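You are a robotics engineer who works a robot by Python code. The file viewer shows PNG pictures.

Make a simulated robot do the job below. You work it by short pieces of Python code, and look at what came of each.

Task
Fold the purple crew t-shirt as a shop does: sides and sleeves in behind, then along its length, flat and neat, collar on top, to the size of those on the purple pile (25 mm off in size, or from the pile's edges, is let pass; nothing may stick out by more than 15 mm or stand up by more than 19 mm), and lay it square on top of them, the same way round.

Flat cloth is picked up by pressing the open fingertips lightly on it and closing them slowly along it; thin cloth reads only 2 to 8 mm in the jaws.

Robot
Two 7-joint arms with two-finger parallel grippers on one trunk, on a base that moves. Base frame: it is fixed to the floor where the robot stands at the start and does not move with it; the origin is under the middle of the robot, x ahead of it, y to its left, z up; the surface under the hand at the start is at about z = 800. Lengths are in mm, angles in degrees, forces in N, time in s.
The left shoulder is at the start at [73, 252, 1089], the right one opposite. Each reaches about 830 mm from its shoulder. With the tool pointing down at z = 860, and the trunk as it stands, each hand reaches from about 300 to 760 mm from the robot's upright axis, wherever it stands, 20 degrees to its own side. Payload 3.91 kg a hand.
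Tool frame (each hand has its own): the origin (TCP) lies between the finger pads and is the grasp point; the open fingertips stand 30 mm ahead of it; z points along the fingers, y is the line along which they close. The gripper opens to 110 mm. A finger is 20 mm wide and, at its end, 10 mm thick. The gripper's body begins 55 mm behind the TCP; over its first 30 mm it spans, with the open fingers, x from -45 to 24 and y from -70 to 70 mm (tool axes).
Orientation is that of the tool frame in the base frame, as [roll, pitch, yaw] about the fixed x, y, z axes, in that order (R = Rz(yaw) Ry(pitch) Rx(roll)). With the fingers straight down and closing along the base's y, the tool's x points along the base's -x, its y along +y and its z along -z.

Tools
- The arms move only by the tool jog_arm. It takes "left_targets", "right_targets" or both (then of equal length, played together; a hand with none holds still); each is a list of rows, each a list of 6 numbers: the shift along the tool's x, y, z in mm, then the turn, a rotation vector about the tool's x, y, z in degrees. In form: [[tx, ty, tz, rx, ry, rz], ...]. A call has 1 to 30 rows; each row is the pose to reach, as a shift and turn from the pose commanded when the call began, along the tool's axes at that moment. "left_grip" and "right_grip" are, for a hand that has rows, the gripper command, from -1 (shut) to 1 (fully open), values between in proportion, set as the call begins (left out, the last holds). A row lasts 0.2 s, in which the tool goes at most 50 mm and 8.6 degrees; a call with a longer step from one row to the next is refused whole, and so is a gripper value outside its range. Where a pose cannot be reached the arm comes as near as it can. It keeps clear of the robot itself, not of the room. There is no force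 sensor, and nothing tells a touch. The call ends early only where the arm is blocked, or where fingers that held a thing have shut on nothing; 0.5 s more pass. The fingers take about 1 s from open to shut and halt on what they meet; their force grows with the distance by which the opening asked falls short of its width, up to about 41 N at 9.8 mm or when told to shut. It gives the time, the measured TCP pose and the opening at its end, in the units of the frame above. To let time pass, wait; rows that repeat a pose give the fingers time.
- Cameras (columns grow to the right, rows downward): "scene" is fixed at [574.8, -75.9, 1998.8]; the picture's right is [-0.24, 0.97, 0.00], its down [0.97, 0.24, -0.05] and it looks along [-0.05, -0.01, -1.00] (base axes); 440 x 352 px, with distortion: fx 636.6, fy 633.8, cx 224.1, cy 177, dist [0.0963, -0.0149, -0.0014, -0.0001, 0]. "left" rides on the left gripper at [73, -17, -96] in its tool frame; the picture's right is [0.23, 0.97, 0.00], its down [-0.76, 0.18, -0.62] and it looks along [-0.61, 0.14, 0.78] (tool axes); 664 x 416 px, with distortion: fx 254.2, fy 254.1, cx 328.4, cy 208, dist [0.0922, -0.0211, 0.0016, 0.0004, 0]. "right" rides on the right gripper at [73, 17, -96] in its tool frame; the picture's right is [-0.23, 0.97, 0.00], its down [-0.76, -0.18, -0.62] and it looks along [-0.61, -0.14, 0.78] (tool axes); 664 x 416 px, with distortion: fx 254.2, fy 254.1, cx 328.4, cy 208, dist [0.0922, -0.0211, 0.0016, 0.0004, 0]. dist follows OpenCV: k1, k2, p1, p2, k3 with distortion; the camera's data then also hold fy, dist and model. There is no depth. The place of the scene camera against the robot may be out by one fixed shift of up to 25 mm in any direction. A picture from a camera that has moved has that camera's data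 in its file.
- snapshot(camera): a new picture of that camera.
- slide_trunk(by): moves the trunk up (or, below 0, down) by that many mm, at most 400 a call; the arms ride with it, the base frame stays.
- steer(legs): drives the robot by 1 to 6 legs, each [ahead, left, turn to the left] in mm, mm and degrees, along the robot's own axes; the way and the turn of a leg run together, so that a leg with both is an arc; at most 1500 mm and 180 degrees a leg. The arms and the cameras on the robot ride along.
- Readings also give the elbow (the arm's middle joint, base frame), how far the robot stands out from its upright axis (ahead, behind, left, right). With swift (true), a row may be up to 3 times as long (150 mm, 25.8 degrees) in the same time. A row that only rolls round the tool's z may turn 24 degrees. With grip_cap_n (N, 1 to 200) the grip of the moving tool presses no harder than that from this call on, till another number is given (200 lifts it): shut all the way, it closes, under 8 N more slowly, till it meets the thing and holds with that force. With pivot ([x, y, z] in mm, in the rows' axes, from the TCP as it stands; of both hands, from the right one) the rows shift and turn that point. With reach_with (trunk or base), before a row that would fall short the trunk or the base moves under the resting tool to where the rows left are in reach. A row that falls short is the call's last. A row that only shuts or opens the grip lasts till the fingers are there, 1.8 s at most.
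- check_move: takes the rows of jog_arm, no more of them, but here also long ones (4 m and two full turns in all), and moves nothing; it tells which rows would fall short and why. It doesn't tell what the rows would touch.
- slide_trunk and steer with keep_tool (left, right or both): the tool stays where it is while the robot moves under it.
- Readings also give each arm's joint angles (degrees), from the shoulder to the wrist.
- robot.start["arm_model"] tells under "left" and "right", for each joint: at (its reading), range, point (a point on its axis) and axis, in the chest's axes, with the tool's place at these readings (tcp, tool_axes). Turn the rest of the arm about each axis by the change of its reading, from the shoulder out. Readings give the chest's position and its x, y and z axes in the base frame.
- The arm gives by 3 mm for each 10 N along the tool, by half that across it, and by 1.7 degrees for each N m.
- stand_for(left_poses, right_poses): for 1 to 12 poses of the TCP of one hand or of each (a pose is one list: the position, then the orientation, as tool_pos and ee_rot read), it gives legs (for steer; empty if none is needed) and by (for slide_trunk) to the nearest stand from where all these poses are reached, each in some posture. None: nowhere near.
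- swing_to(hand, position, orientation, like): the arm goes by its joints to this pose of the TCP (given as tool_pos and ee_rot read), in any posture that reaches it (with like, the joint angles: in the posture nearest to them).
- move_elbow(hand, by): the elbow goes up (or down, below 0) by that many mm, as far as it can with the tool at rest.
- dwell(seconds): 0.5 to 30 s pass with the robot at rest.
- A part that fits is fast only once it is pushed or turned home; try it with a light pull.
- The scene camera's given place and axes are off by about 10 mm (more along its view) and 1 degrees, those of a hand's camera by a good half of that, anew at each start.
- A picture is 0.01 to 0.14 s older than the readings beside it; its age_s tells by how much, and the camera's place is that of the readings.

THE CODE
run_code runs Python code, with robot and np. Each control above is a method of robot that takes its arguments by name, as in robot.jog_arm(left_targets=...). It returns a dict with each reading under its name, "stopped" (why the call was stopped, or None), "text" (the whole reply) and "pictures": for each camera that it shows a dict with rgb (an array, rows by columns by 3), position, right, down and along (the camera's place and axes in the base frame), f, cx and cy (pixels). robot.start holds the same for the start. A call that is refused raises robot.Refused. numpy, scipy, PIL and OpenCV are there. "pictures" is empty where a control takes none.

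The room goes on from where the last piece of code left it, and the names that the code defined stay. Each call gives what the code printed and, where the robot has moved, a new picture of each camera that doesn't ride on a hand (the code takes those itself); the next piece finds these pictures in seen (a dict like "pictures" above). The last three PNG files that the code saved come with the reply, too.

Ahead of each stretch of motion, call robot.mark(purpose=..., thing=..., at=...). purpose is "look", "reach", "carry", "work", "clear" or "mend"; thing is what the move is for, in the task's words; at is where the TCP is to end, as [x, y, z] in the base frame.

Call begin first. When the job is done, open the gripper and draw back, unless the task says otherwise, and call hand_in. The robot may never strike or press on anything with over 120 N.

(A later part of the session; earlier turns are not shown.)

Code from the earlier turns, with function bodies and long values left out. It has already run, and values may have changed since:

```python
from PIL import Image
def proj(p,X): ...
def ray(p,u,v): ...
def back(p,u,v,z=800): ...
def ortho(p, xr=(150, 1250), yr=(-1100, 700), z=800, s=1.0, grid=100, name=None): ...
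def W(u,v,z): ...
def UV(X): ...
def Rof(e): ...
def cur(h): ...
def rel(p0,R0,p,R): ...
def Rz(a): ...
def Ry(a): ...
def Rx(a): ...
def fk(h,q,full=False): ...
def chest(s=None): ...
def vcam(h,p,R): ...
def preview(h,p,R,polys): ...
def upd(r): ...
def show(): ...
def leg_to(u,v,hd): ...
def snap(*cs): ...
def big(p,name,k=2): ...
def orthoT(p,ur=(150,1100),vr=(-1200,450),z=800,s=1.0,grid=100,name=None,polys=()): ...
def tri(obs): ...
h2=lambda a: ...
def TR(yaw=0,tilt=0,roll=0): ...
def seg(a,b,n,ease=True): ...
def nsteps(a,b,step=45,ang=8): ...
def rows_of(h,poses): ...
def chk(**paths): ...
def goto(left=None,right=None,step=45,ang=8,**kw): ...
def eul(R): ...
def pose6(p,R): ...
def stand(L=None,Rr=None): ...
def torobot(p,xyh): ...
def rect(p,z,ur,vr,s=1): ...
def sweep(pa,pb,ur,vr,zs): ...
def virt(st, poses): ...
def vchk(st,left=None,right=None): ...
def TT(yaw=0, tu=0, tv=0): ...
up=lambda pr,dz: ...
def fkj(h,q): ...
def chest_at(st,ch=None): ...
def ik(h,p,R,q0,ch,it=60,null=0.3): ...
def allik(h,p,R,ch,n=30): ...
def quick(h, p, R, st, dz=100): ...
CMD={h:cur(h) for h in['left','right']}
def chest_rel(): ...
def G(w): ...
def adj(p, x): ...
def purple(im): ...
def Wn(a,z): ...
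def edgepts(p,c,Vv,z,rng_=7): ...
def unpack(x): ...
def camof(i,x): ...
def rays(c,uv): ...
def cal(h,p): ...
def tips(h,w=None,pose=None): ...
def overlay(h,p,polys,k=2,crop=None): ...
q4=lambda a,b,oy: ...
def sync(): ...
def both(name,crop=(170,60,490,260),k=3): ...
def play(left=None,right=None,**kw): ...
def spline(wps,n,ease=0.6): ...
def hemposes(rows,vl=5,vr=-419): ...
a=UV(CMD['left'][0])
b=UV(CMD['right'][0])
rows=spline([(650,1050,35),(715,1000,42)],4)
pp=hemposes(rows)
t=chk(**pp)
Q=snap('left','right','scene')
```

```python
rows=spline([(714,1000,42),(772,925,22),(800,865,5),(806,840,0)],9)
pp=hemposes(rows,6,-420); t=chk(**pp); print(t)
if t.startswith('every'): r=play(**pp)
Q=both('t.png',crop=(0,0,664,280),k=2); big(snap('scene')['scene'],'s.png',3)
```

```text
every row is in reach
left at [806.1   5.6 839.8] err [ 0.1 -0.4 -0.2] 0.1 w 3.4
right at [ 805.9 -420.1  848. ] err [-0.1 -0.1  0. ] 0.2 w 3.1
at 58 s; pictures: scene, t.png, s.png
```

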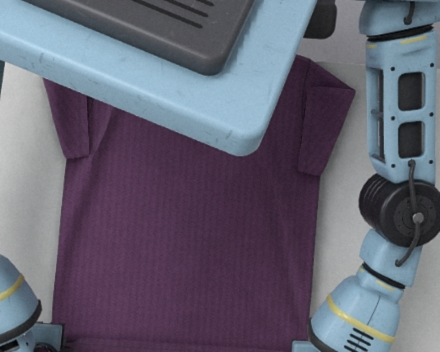

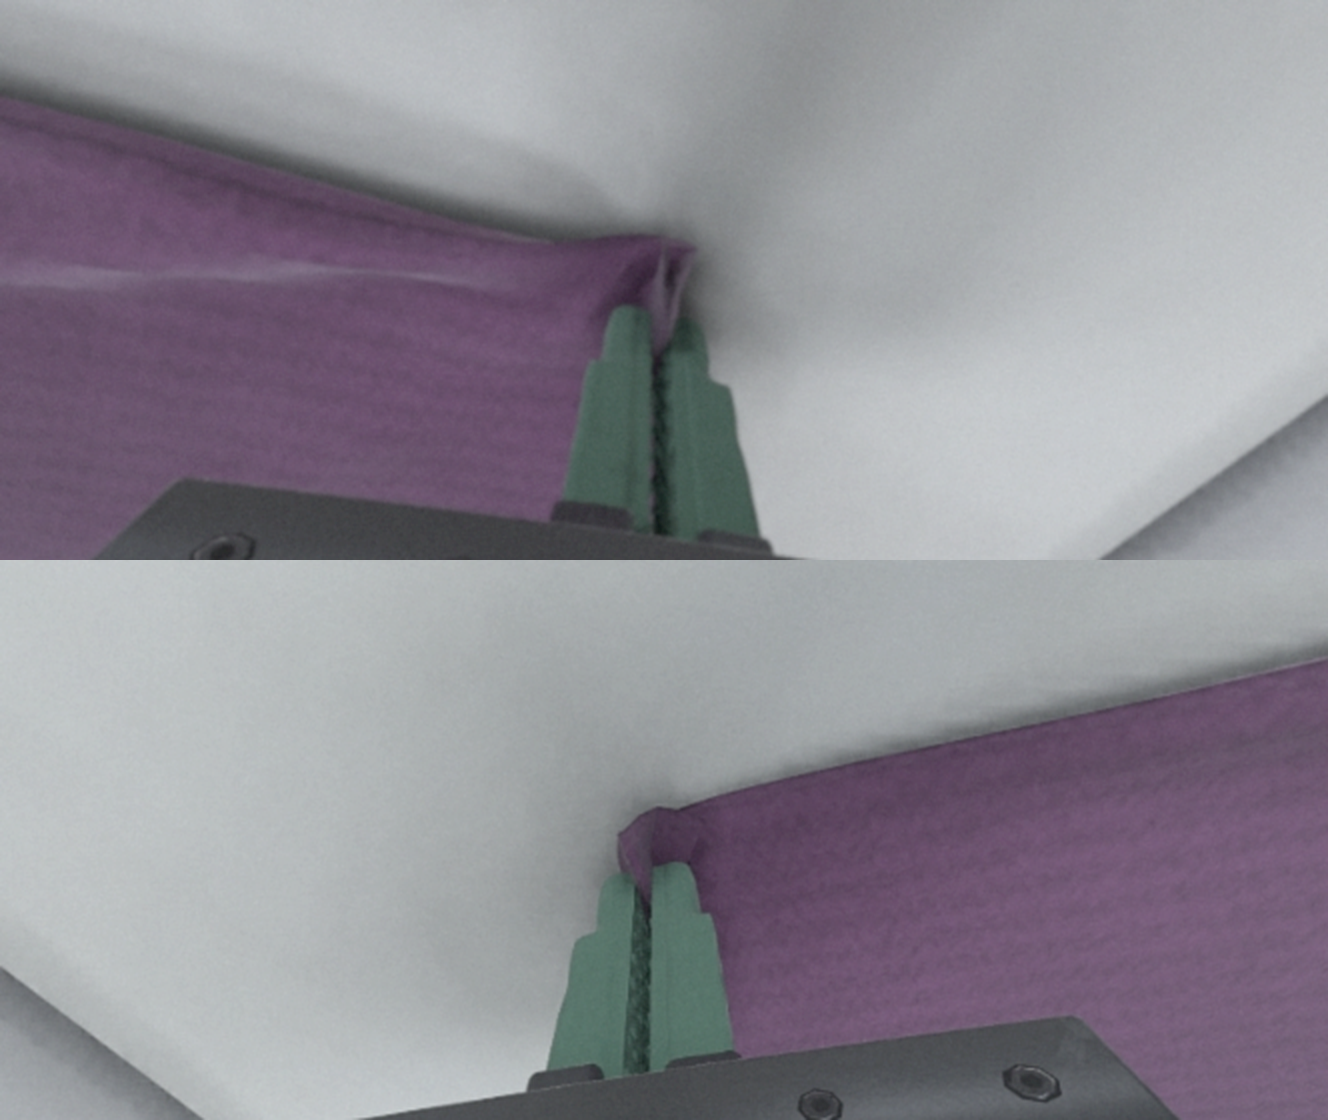

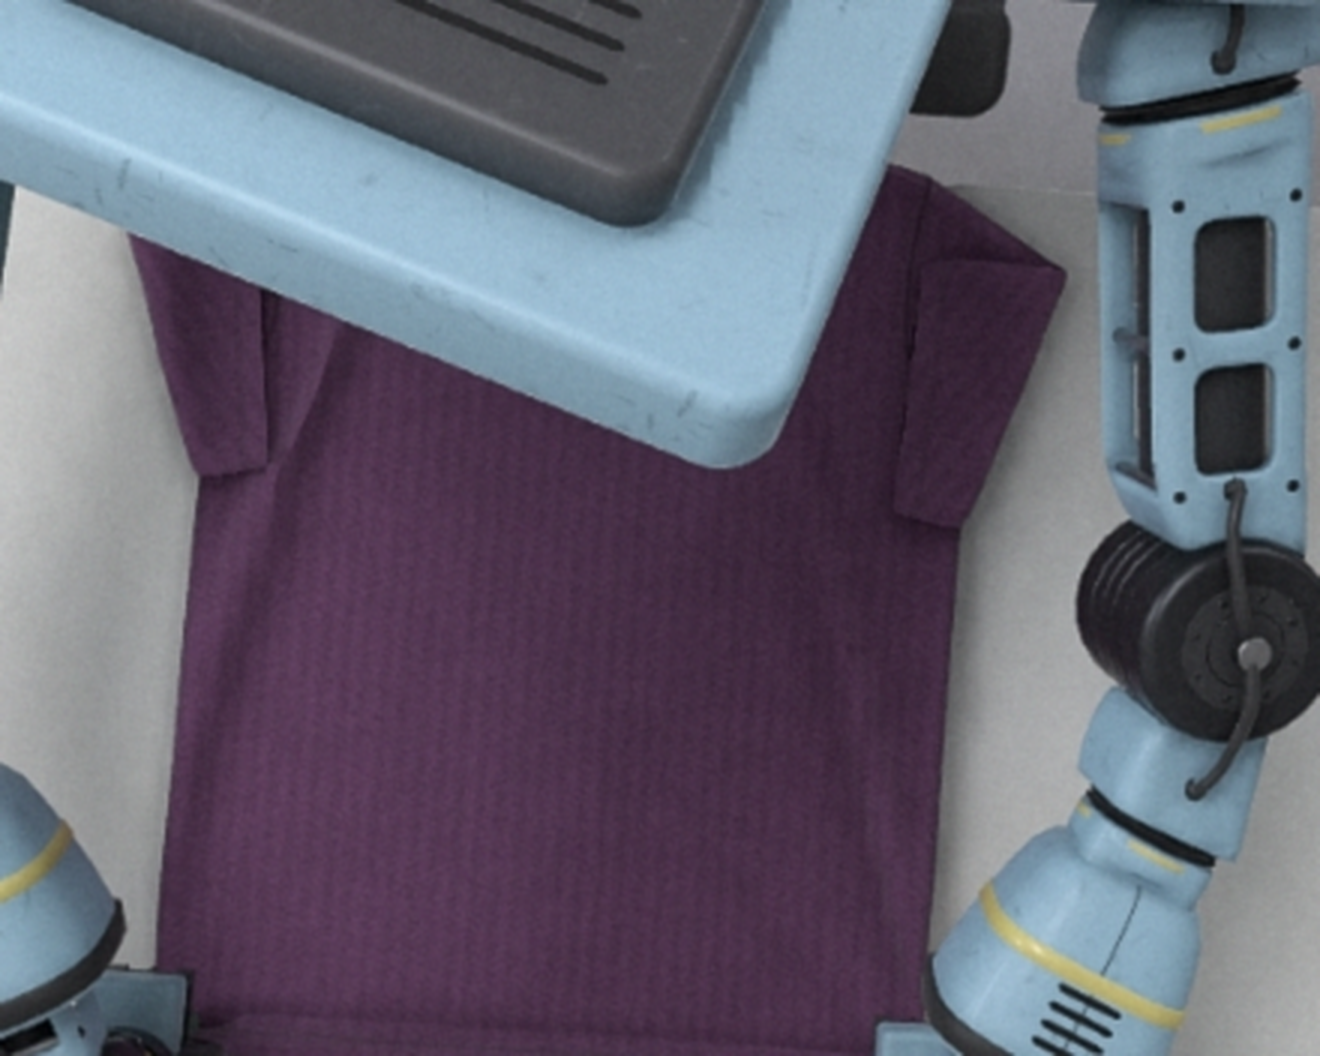

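```python
robot.mark(purpose='clear',thing='hem of the t-shirt',at=list(W(830,6,845)))
rows=spline([(806,840,0),(830,844,10)],3)
pp=hemposes(rows,6,-420); t=chk(**pp); print(t)
if t.startswith('every'): r=play(**pp,left_grip=G(60),right_grip=G(60))
Q=both('t.png',crop=(0,0,664,280),k=2)
```

```text
every row is in reach
left at [830.3   5.1 843.7] err [ 0.3 -0.9 -0.3] 0.2 w 59.8
right at [ 830.5 -419.5  852.3] err [0.5 0.5 0.3] 0.3 w 59.2
at 59 s; pictures: scene, t.png
```

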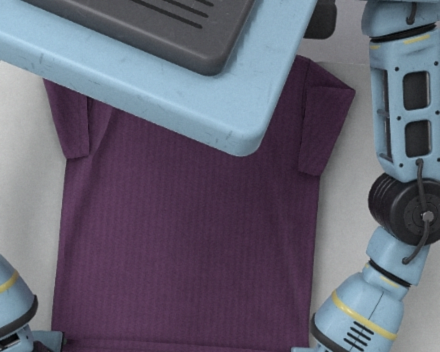

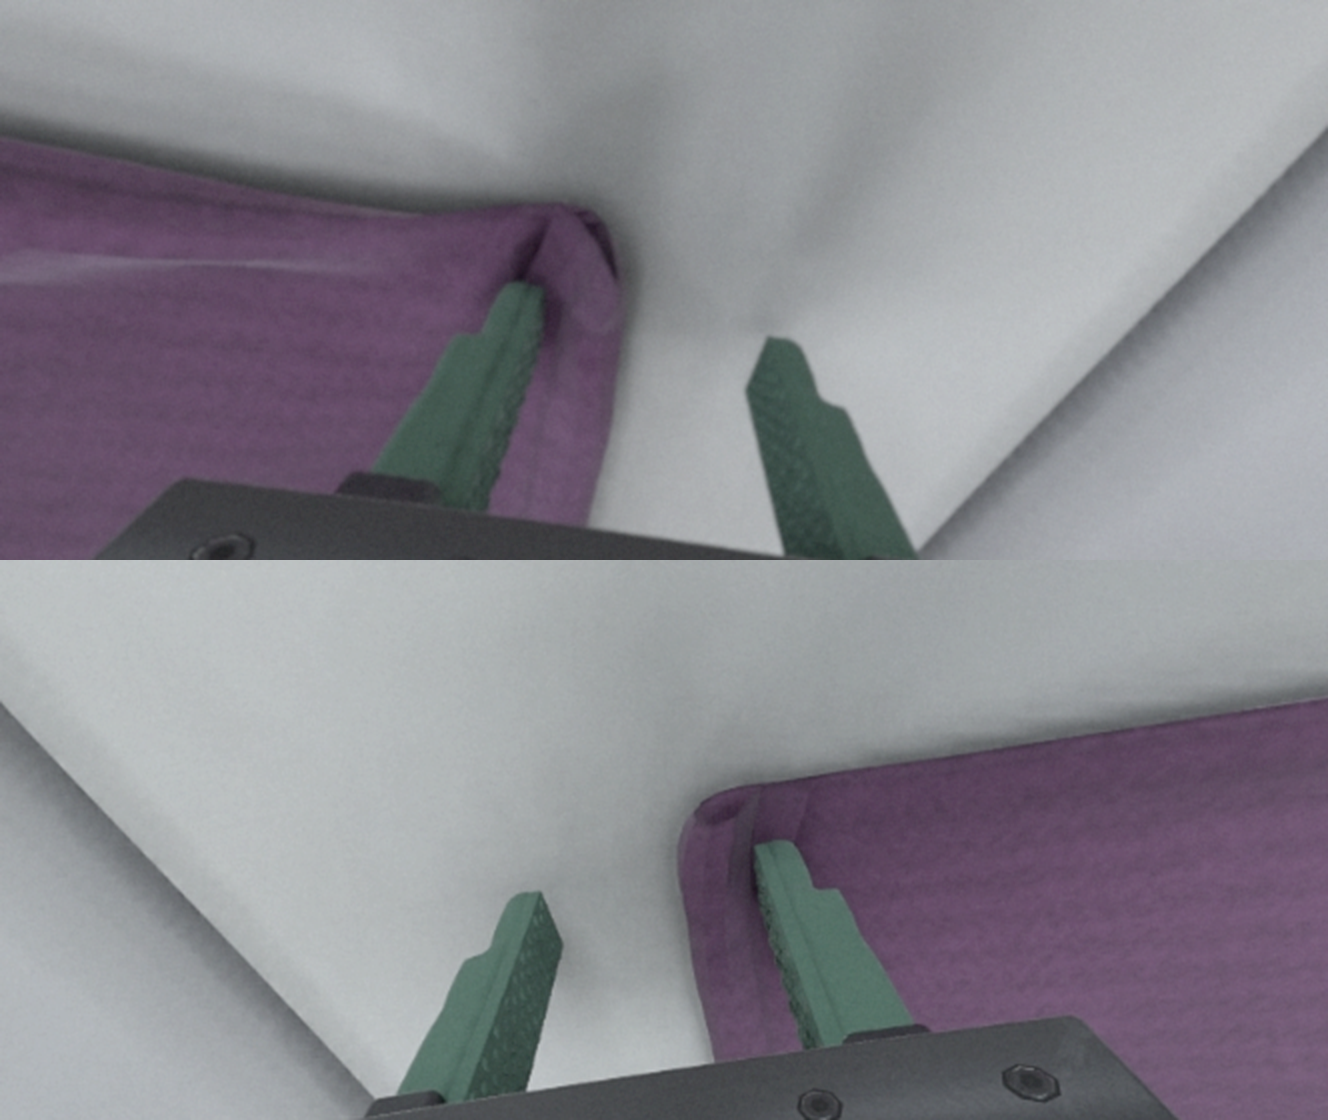

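```python
robot.mark(purpose='work',thing='stroke the hem of the t-shirt flat',at=list(W(862,6,847)))
def tcp_for(uf,zf,t,half=35):
    a=np.radians(t); return (uf-30*np.sin(a)+half*np.cos(a), zf+30*np.cos(a)+half*np.sin(a), t)
rows=[tcp_for(*r) for r in spline([(801,808.4,10),(815,806.5,15),(845,806.5,24)],5,0.3)]
pp=hemposes(rows,6,-420); t=chk(**pp); print(t)
if t.startswith('every'): r=play(**pp)
Q=both('t.png',crop=(0,0,664,280),k=2)
```

```text
every row is in reach
left at [864.8   5.4 847.4] err [-0.  -0.6 -0.7] 0.3 w 59.8
right at [ 865.4 -419.7  855.6] err [ 0.6  0.3 -0.5] 0.3 w 59.2
at 61 s; pictures: scene, t.png
```

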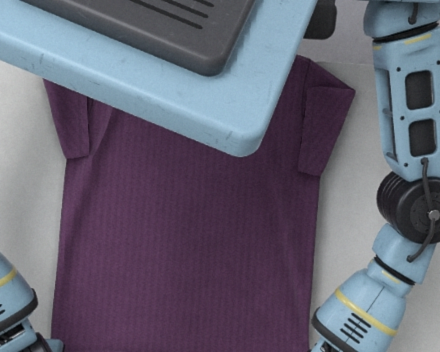

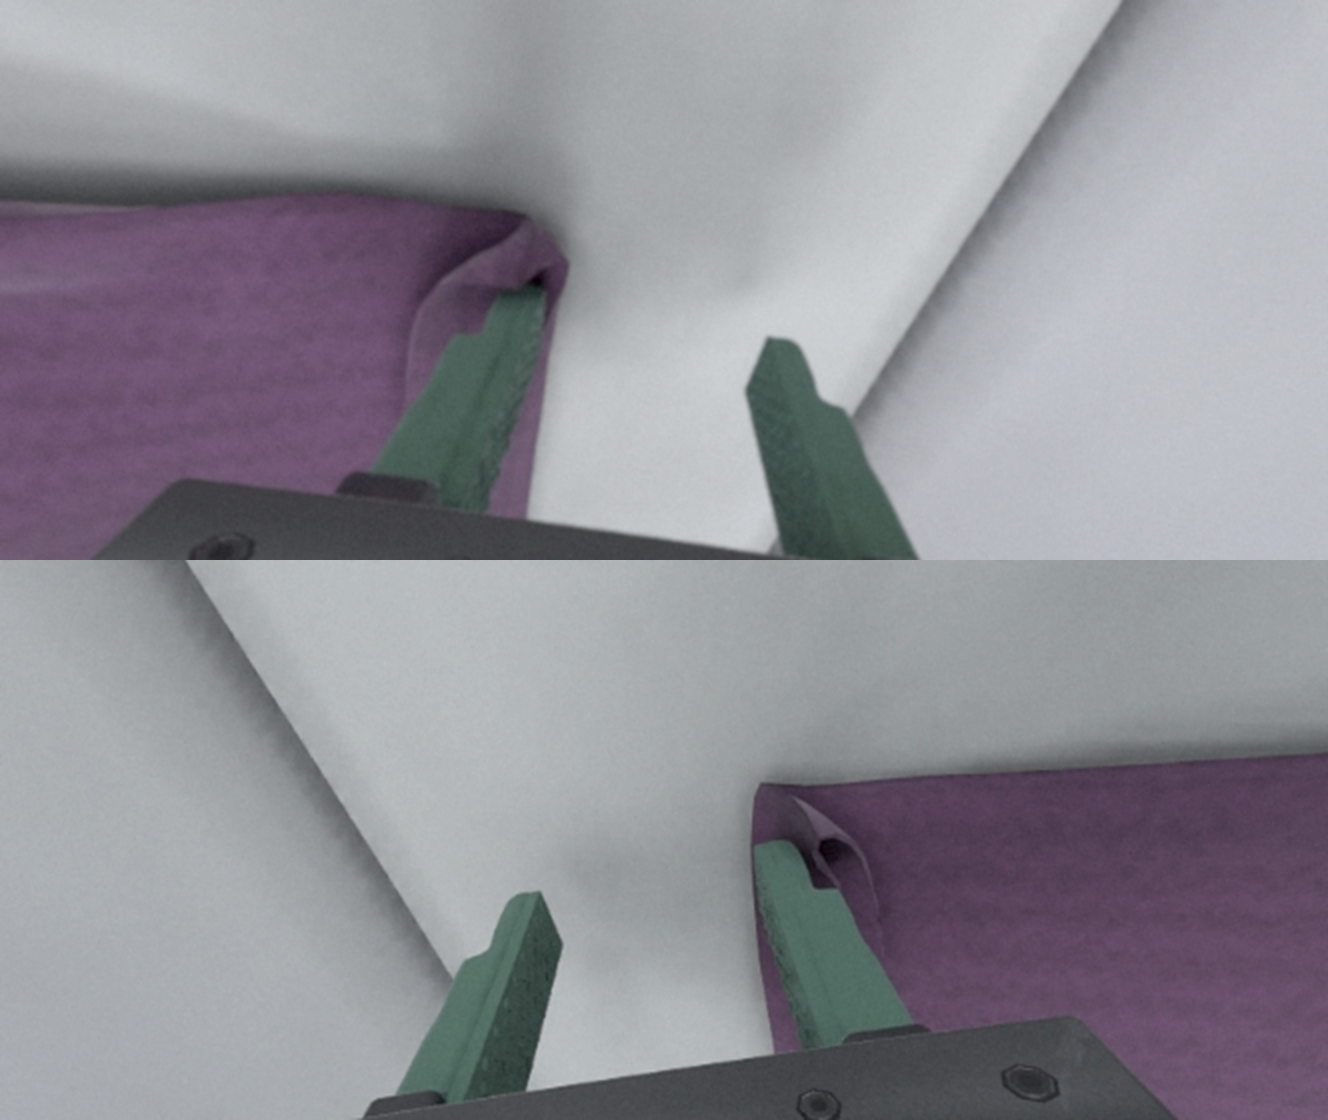

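```python
def zoom(p,crop,k,g=0.7):
    a=np.array(Image.fromarray(p['rgb']).crop(crop).resize(((crop[2]-crop[0])*k,(crop[3]-crop[1])*k),Image.BICUBIC))
    return (255*(a/255.)**g).astype(np.uint8)
Image.fromarray(np.hstack([zoom(Q['left'],(180,80,310,270),5),zoom(Q['right'],(350,80,480,270),5)])).save('t.png')
a=orthoT(cal('left',Q['left']),z=806,vr=(-100,80),ur=(740,920),s=3.5,grid=20); b=orthoT(cal('right',Q['right']),z=814,vr=(-500,-320),ur=(740,920),s=3.5,grid=20)
Image.fromarray(np.hstack([a,b])).save('o.png')
```

```text
at 61 s; pictures: t.png, o.png
```

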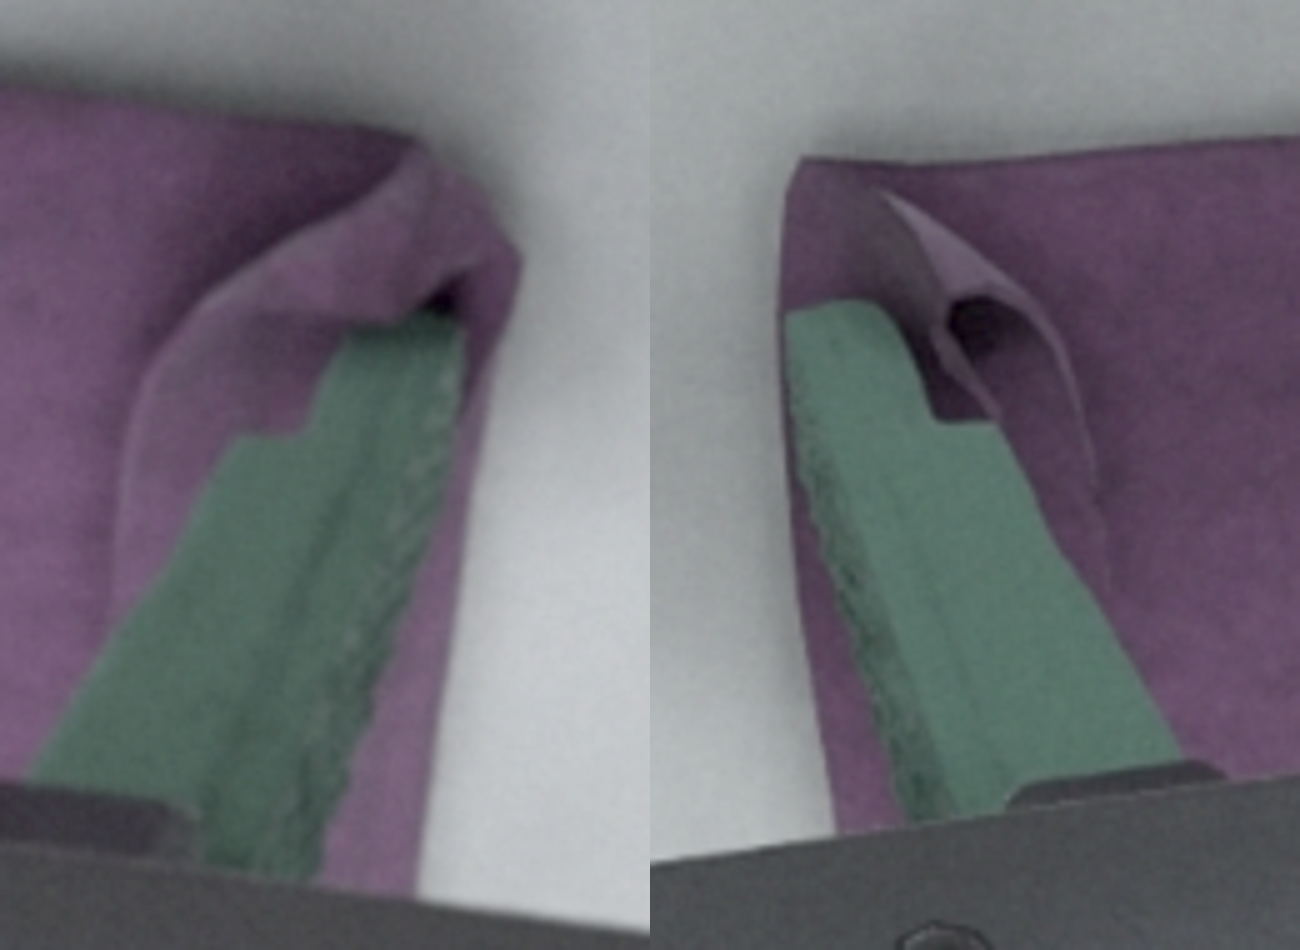

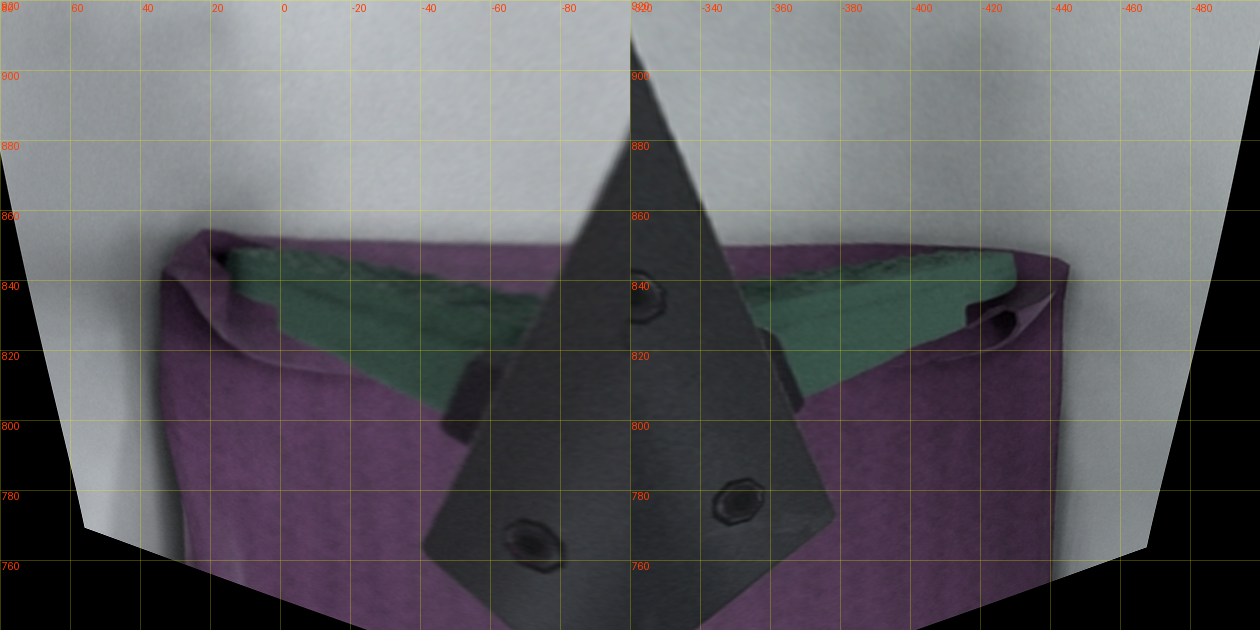

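```python
robot.mark(purpose='work',thing='stroke the hem of the t-shirt flat',at=list(W(908,6,851)))
rows=[tcp_for(*r) for r in spline([(845,806.5,24),(870,805.5,30),(897,806.5,35)],5,0.3)]
pp=hemposes(rows,6,-420); t=chk(**pp); print(t)
if t.startswith('every'): r=play(**pp)
Q=both('t.png',crop=(0,0,664,280),k=2)
a=orthoT(cal('left',Q['left']),z=803,vr=(-100,80),ur=(760,940),s=3.5,grid=20); b=orthoT(cal('right',Q['right']),z=811,vr=(-500,-320),ur=(760,940),s=3.5,grid=20)
Image.fromarray(np.hstack([a,b])).save('o.png')
```

```text
every row is in reach
left at [908.6   6.2 851.1] err [ 0.2  0.2 -0. ] 0.2 w 59.8
right at [ 908.9 -420.6  859.1] err [ 0.5 -0.6 -0. ] 0.2 w 59.2
at 62 s; pictures: scene, t.png, o.png
```

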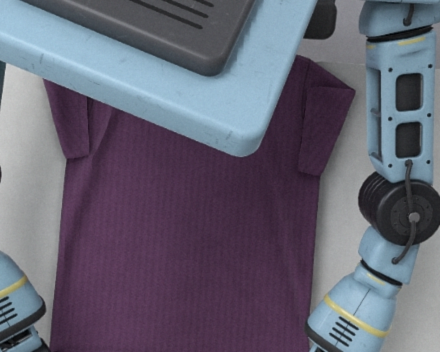

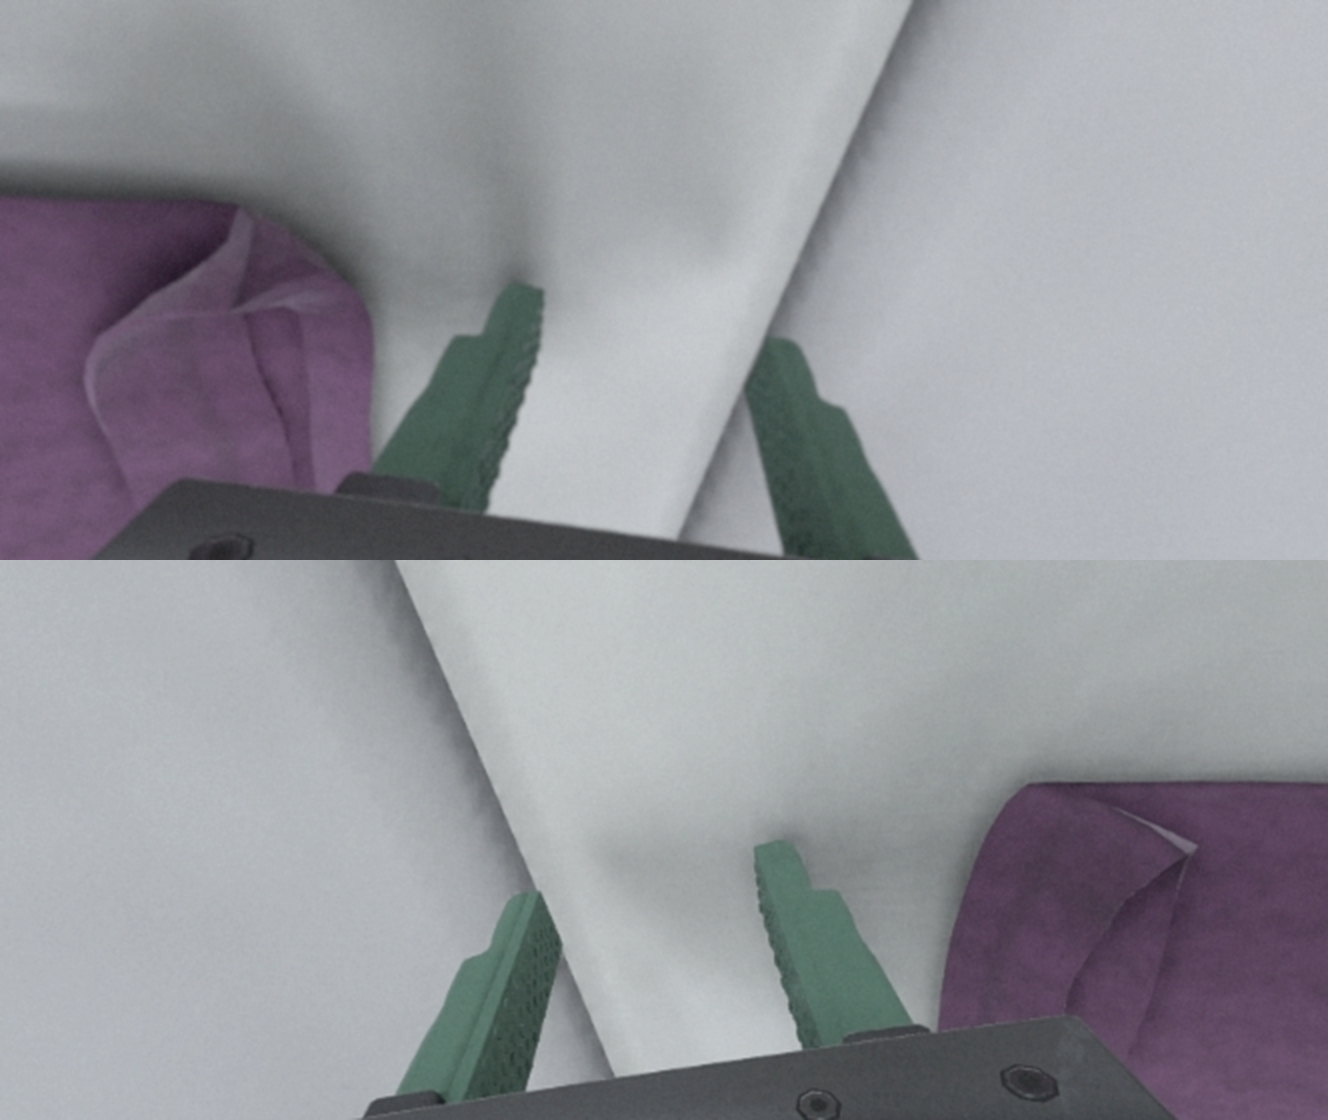

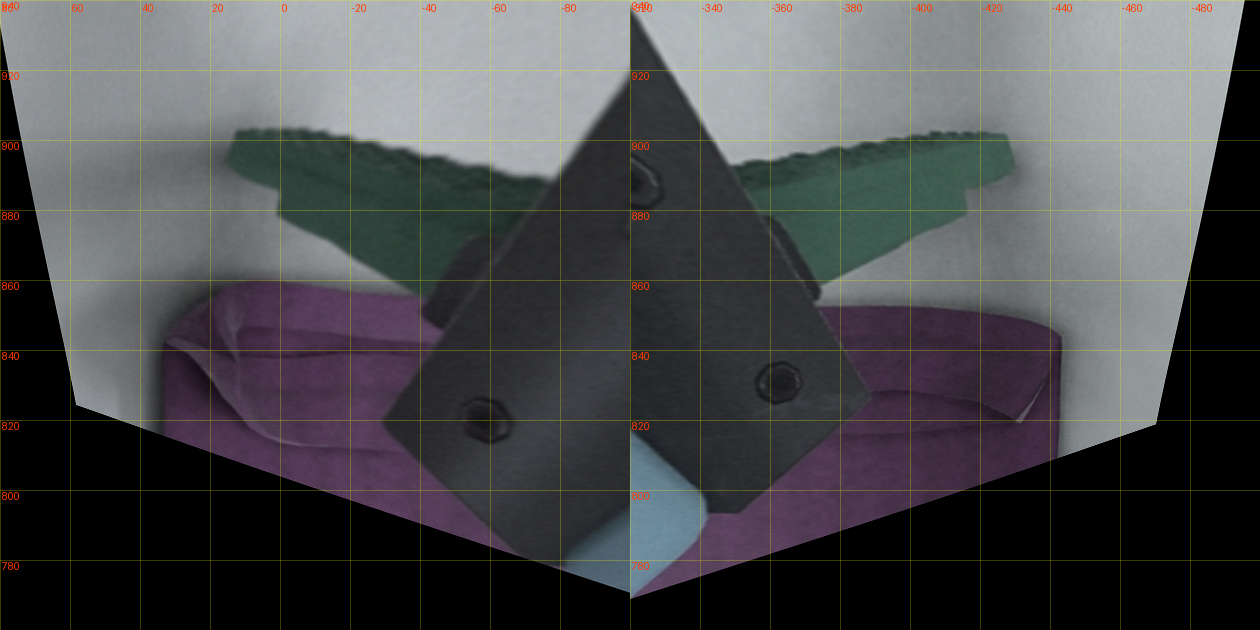

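```python
robot.mark(purpose='clear',thing='hem of the t-shirt',at=list(W(800,30,960)))
rows=spline([(908,851,35),(890,905,30),(810,965,12)],6)
pp=hemposes(rows,6,-420); t=chk(**pp); print(t)
if t.startswith('every'): r=play(**pp)
Q=both('t.png',crop=(0,0,664,280),k=2); P6=Q
a=orthoT(cal('left',Q['left']),z=803,vr=(-250,80),ur=(700,920),s=3.5,grid=20); b=orthoT(cal('right',Q['right']),z=811,vr=(-500,-170),ur=(700,920),s=3.5,grid=20)
Image.fromarray((255*(np.vstack([a,b])/255.)**0.7).astype(np.uint8)).save('o.png')
```

```text
every row is in reach
left at [810.4   6.2 964.9] err [ 0.4  0.2 -0.1] 0.1 w 59.8
right at [ 810.5 -419.7  973.3] err [0.5 0.3 0.3] 0.1 w 59.2
at 64 s; pictures: scene, t.png, o.png
```

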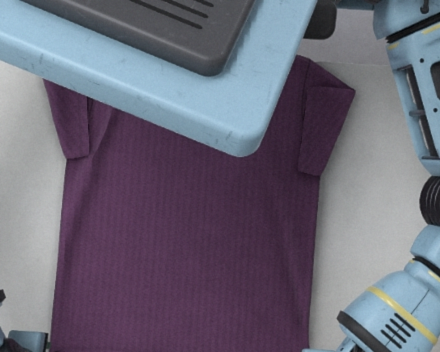

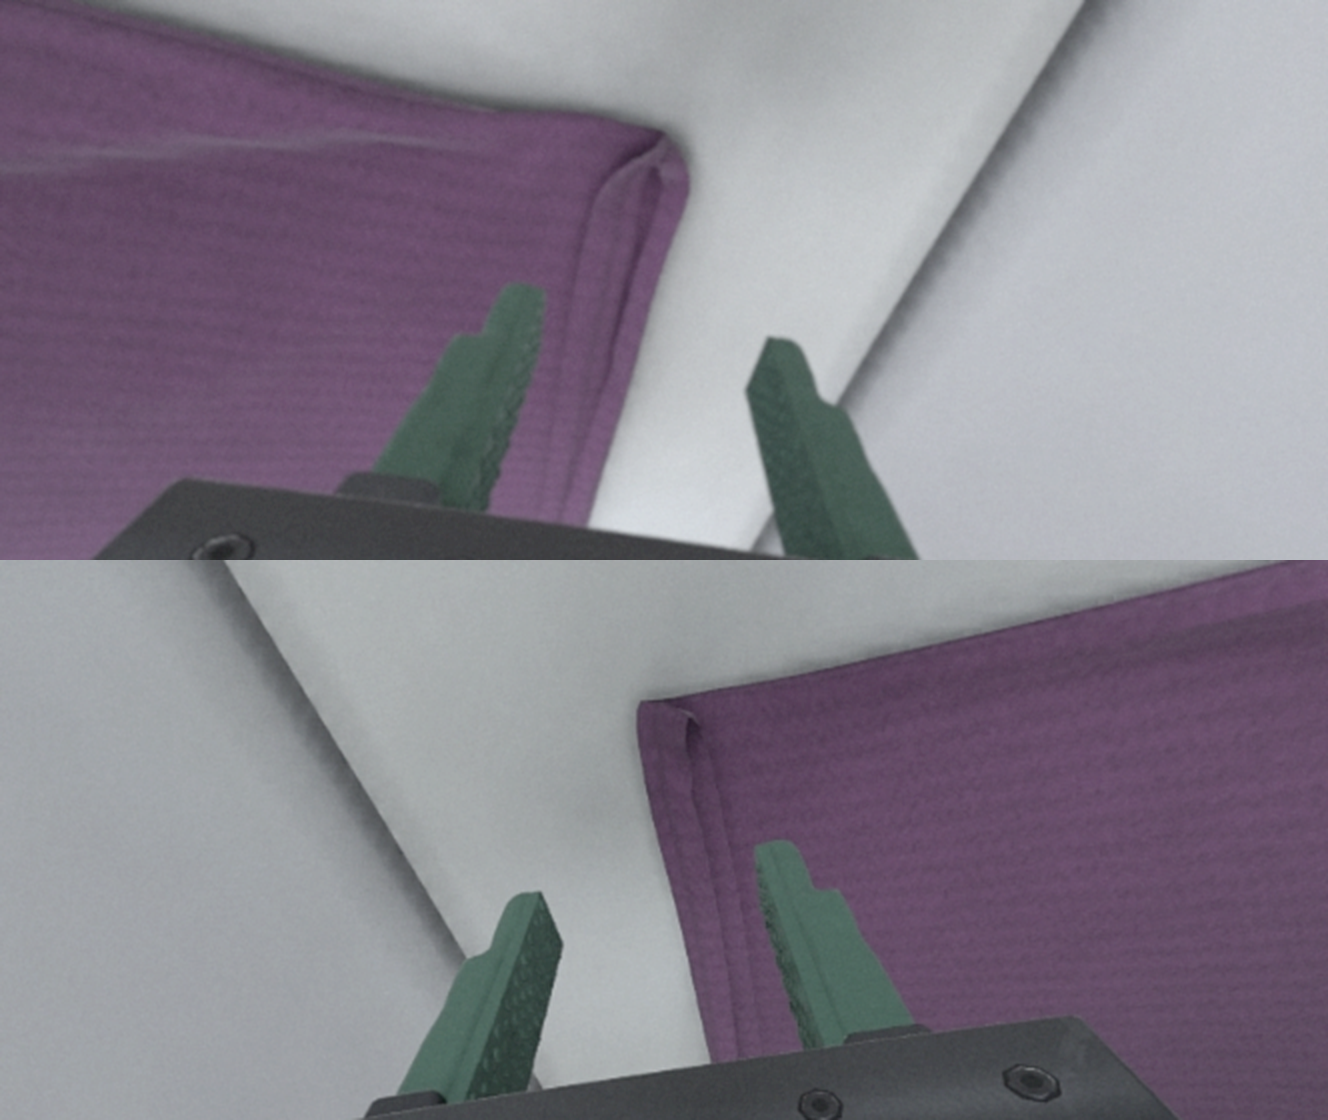

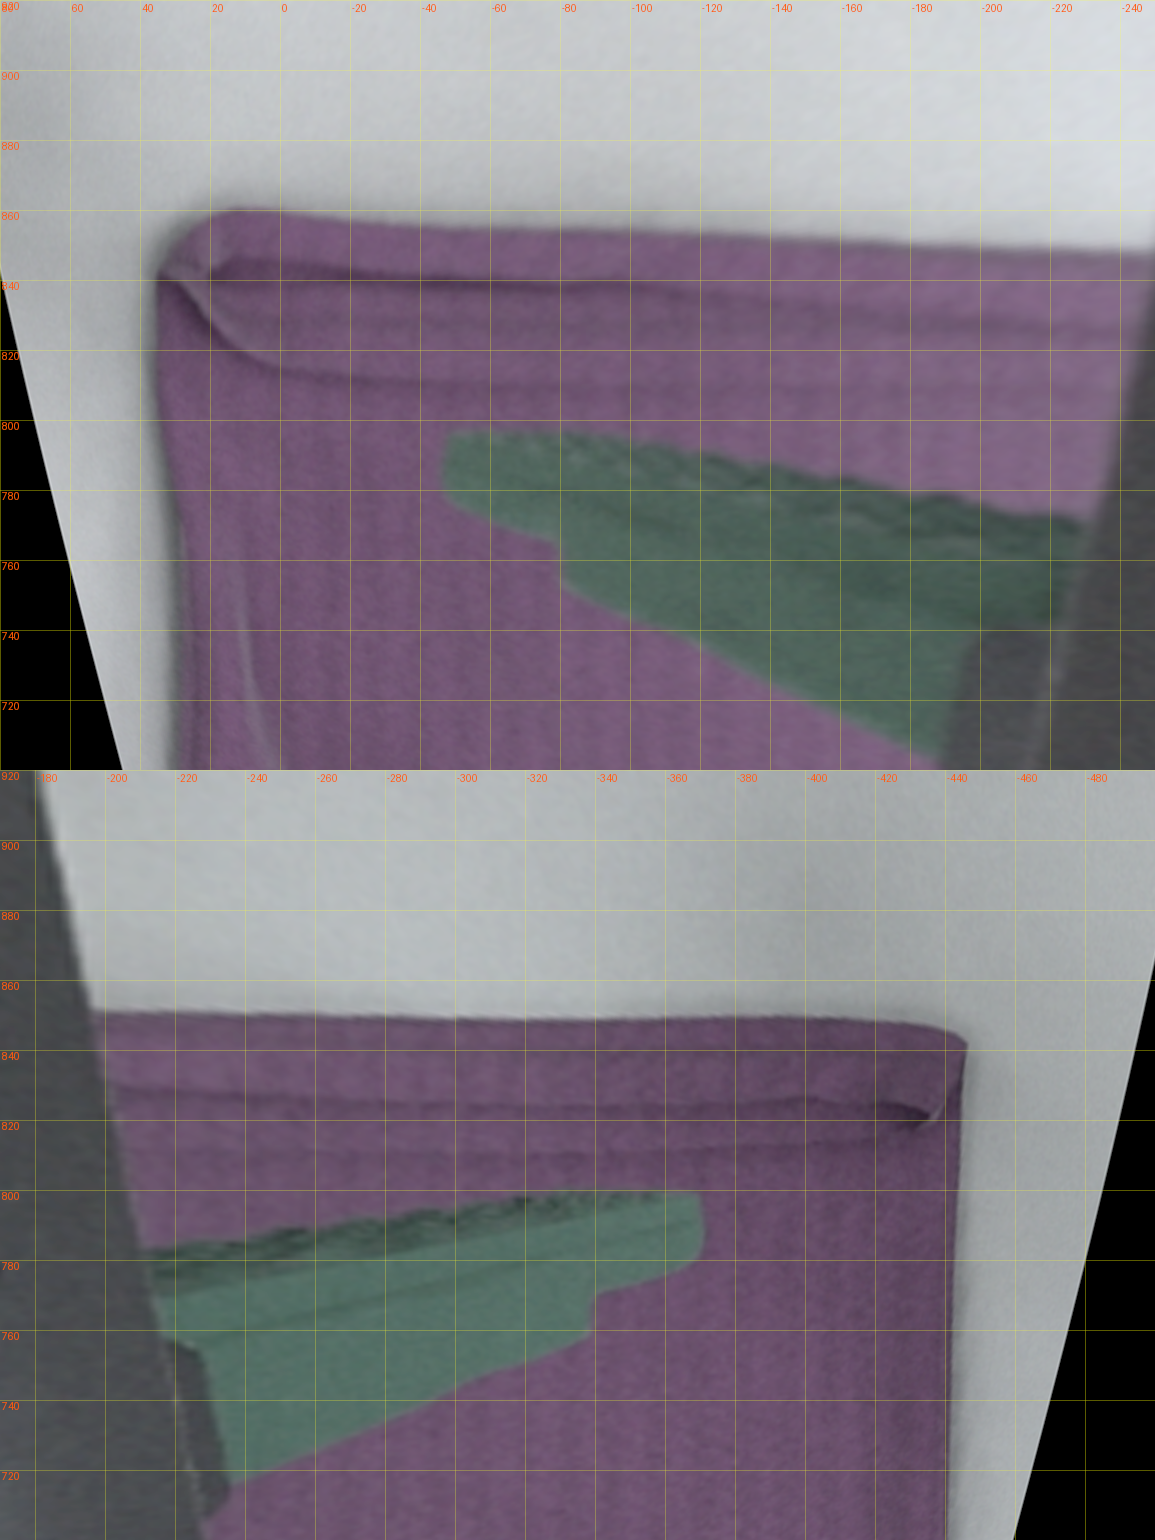

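```python
robot.mark(purpose='mend',thing='turned-over hem of the t-shirt',at=list(W(790,-10,827)))
r=upd(robot.steer(legs=[[36,0,0]])); sync(); show()
def hp(u,zl,zr,t,vl=-8,vr=-408): return dict(left=(W(u,vl,zl),TT(-90,t)),right=(W(u,vr,zr),TT(90,t)))
print(chk(**{h:[p] for h,p in hp(836,828,836,1.5).items()}))
r=goto(**hp(790,845,853,1.5),left_grip=G(12),right_grip=G(12))
r=goto(**hp(790,828,836,1.5),step=9)
Q=both('t.png',crop=(130,40,530,280),k=3)
```

```text
t 65.6 base [228.5, -179.1, 9.9] uv [ 195. -215.] chest [255.2, -171.8, 1202.7] [0.9252, 0.1614, -0.3436] out [700.0, 280.0, 450.0, 450.0]
left uvz [844.8   6.5 965.3] [168.1, 0.1, 99.8] w 59.8 q [101.0, 28.1, -81.3, 66.7, 73.7, -81.4, -51.7]
right uvz [ 845.  -419.7  973.4] [-167.9, 0.0, -80.3] w 59.2 q [105.8, 27.9, -89.0, 67.3, 79.0, -78.5, -49.3]
every row is in reach
left at [790.8  -8.2 844.8] err [ 0.8 -0.2 -0.2] 0.1 w 11.6
right at [ 790.8 -407.7  852.6] err [ 0.8  0.3 -0.4] 0.3 w 12.2
left at [791.1  -7.9 829.4] err [1.1 0.1 1.4] 0.1 w 11.6
right at [ 790.8 -407.6  838.2] err [0.8 0.4 2.2] 0.2 w 12.2
at 68 s; pictures: scene, t.png
```

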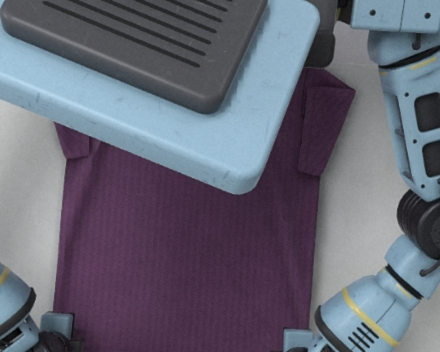

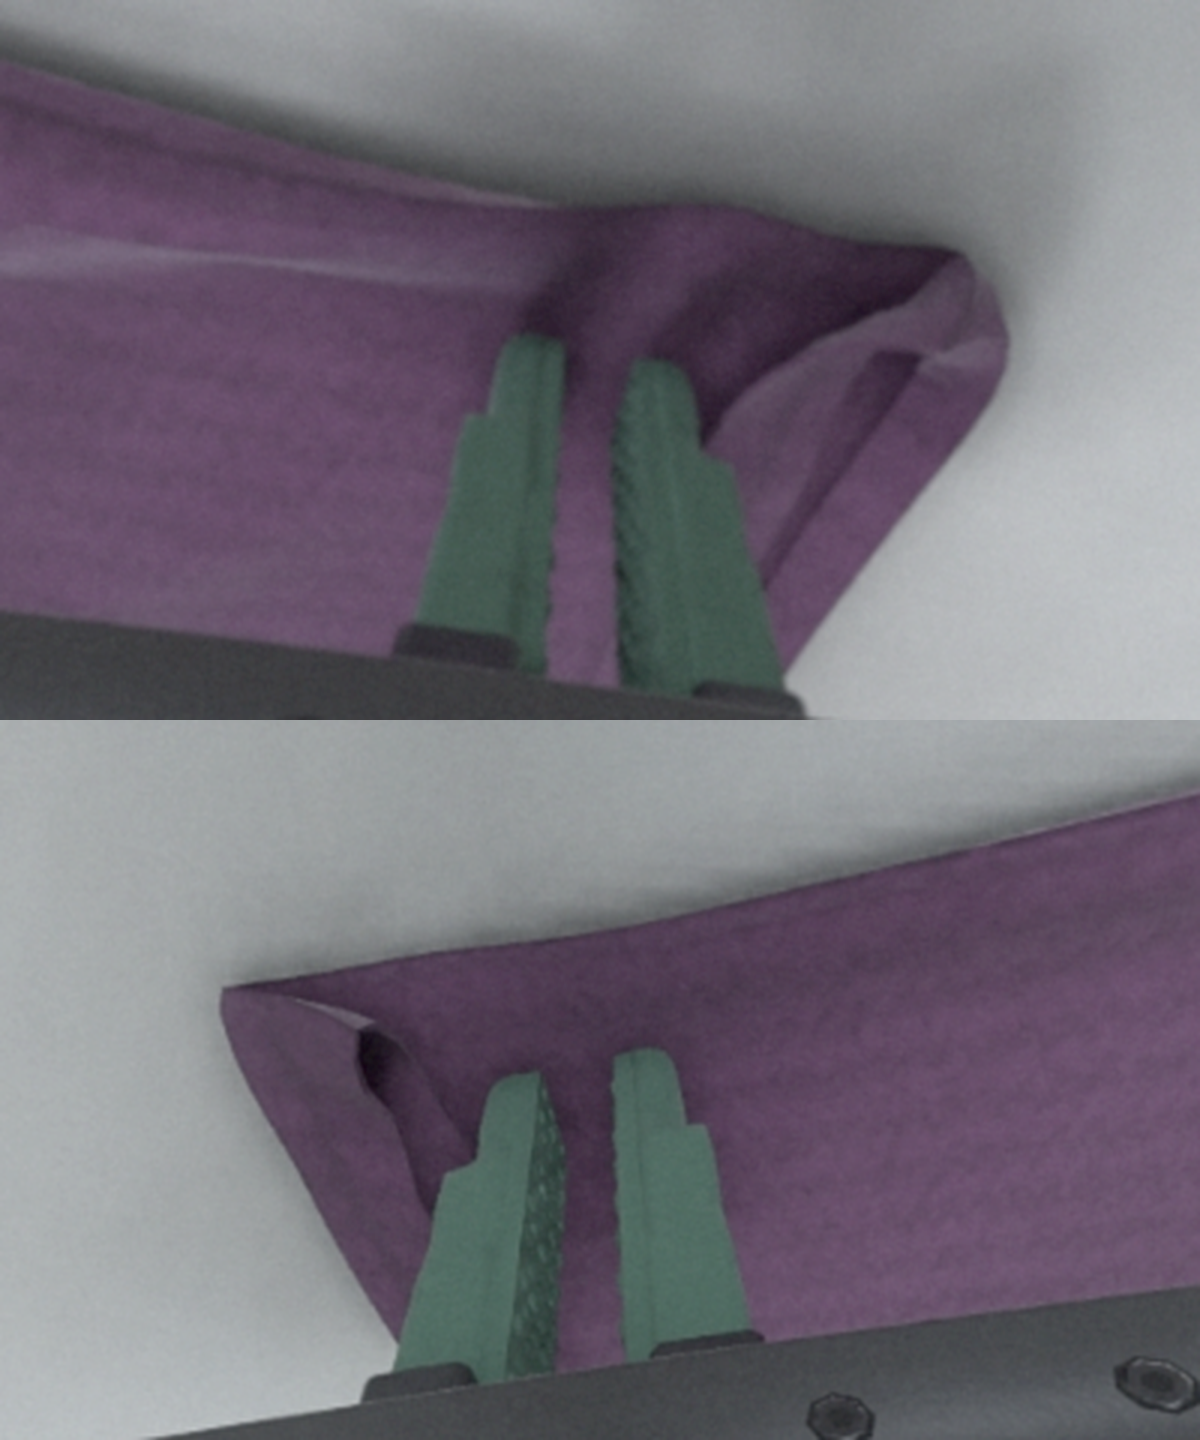

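```python
def spread(ws):
    for w in ws:
        du=(w-12)/2; dz=du*np.sin(np.radians(1.5))
        p=hp(790+du,827.3+dz,836+dz,1.5)
        r=play(left=[p['left']],right=[p['right']],left_grip=G(w),right_grip=G(w))
spread([28,44])
Q=both('t.png',crop=(130,40,530,280),k=3)
```

```text
left at [797.3  -8.8 829.4] err [-0.7 -0.8  1.9] 0.2 w 27.5
right at [ 798.6 -407.9  838. ] err [0.6 0.1 1.8] 0.3 w 28.2
left at [806.3  -8.3 829.8] err [ 0.3 -0.3  2.1] 0.4 w 43.9
right at [ 806.5 -408.   838.3] err [ 0.5 -0.   1.9] 0.3 w 44.2
at 69 s; pictures: scene, t.png
```

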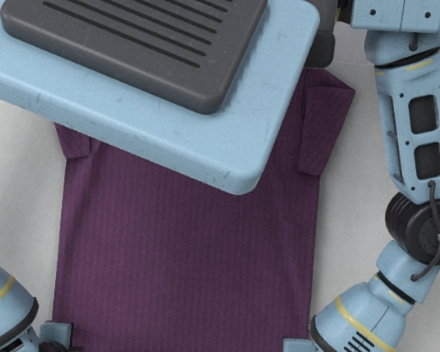

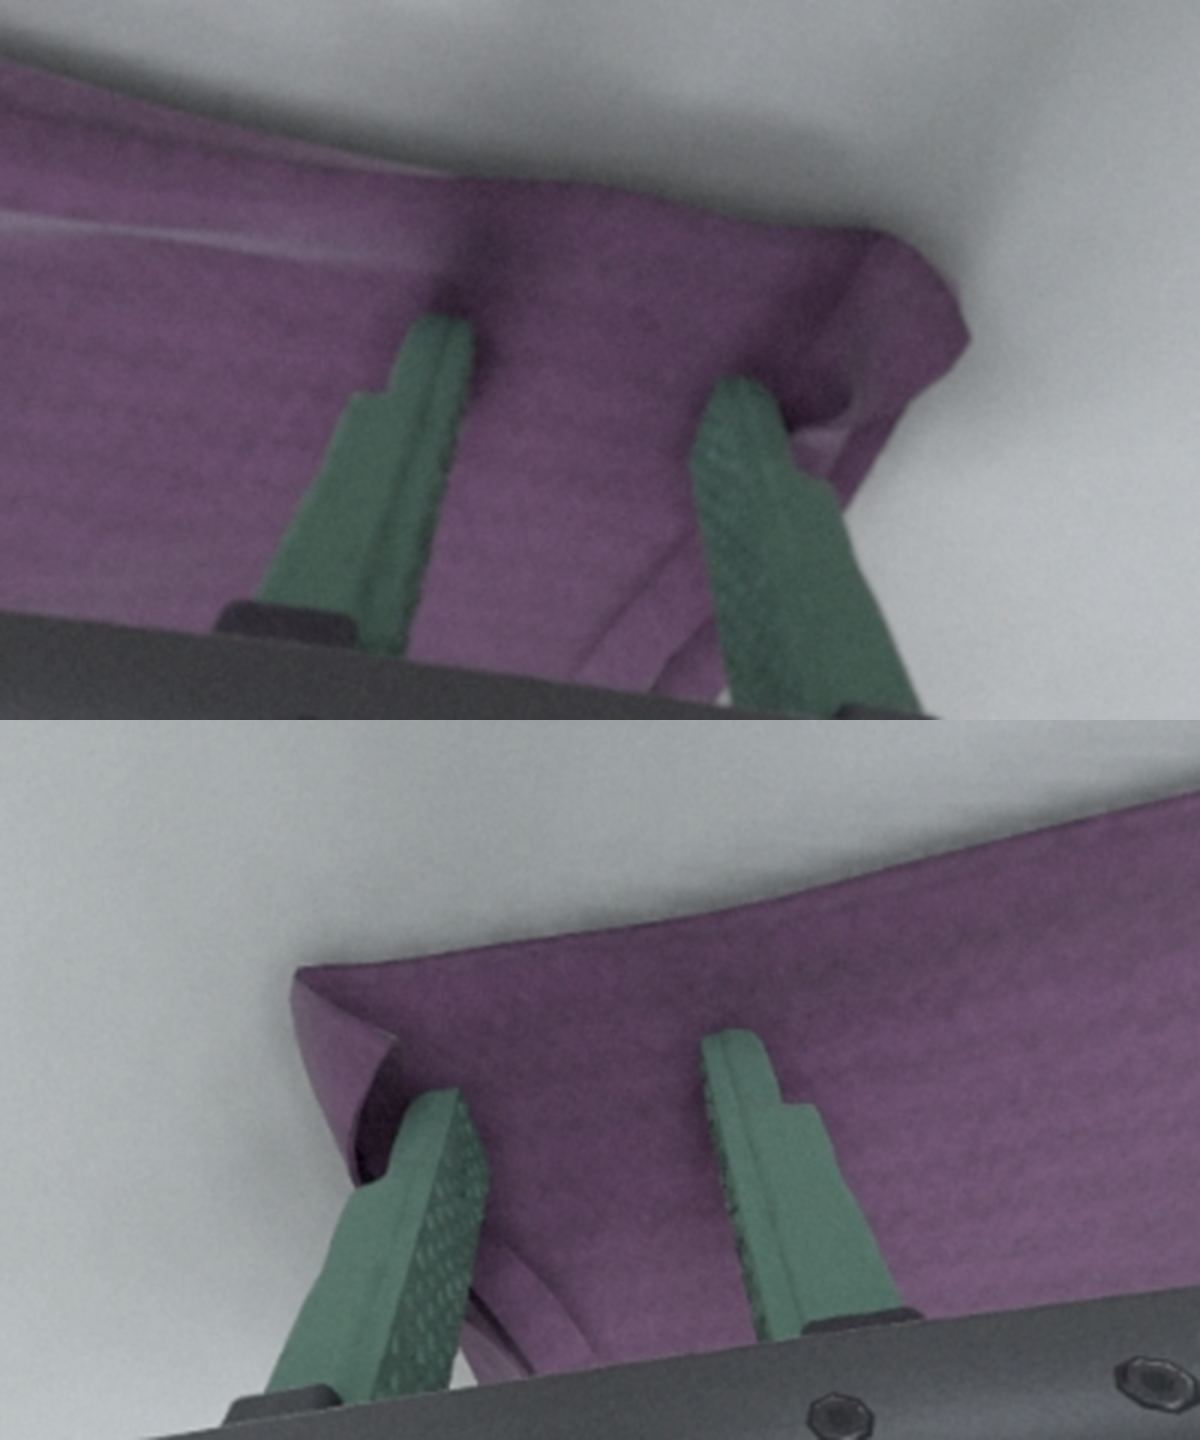

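```python
spread([62,82,104])
Q=both('t.png',crop=(130,40,530,280),k=3)
```

```text
left at [815.2  -8.4 830.2] err [ 0.2 -0.4  2.2] 0.2 w 61.5
right at [ 815.2 -408.3  838. ] err [ 0.2 -0.3  1.3] 0.2 w 62.2
left at [825.6  -8.2 830.1] err [ 0.6 -0.2  1.9] 0.4 w 81.6
right at [ 825.7 -407.8  838.1] err [0.7 0.2 1.2] 0.4 w 82.3
left at [836.7  -8.4 830.6] err [ 0.7 -0.4  2.1] 0.2 w 103.7
right at [ 836.5 -408.4  838.3] err [ 0.5 -0.4  1.1] 0.4 w 104.0
at 72 s; pictures: scene, t.png
```

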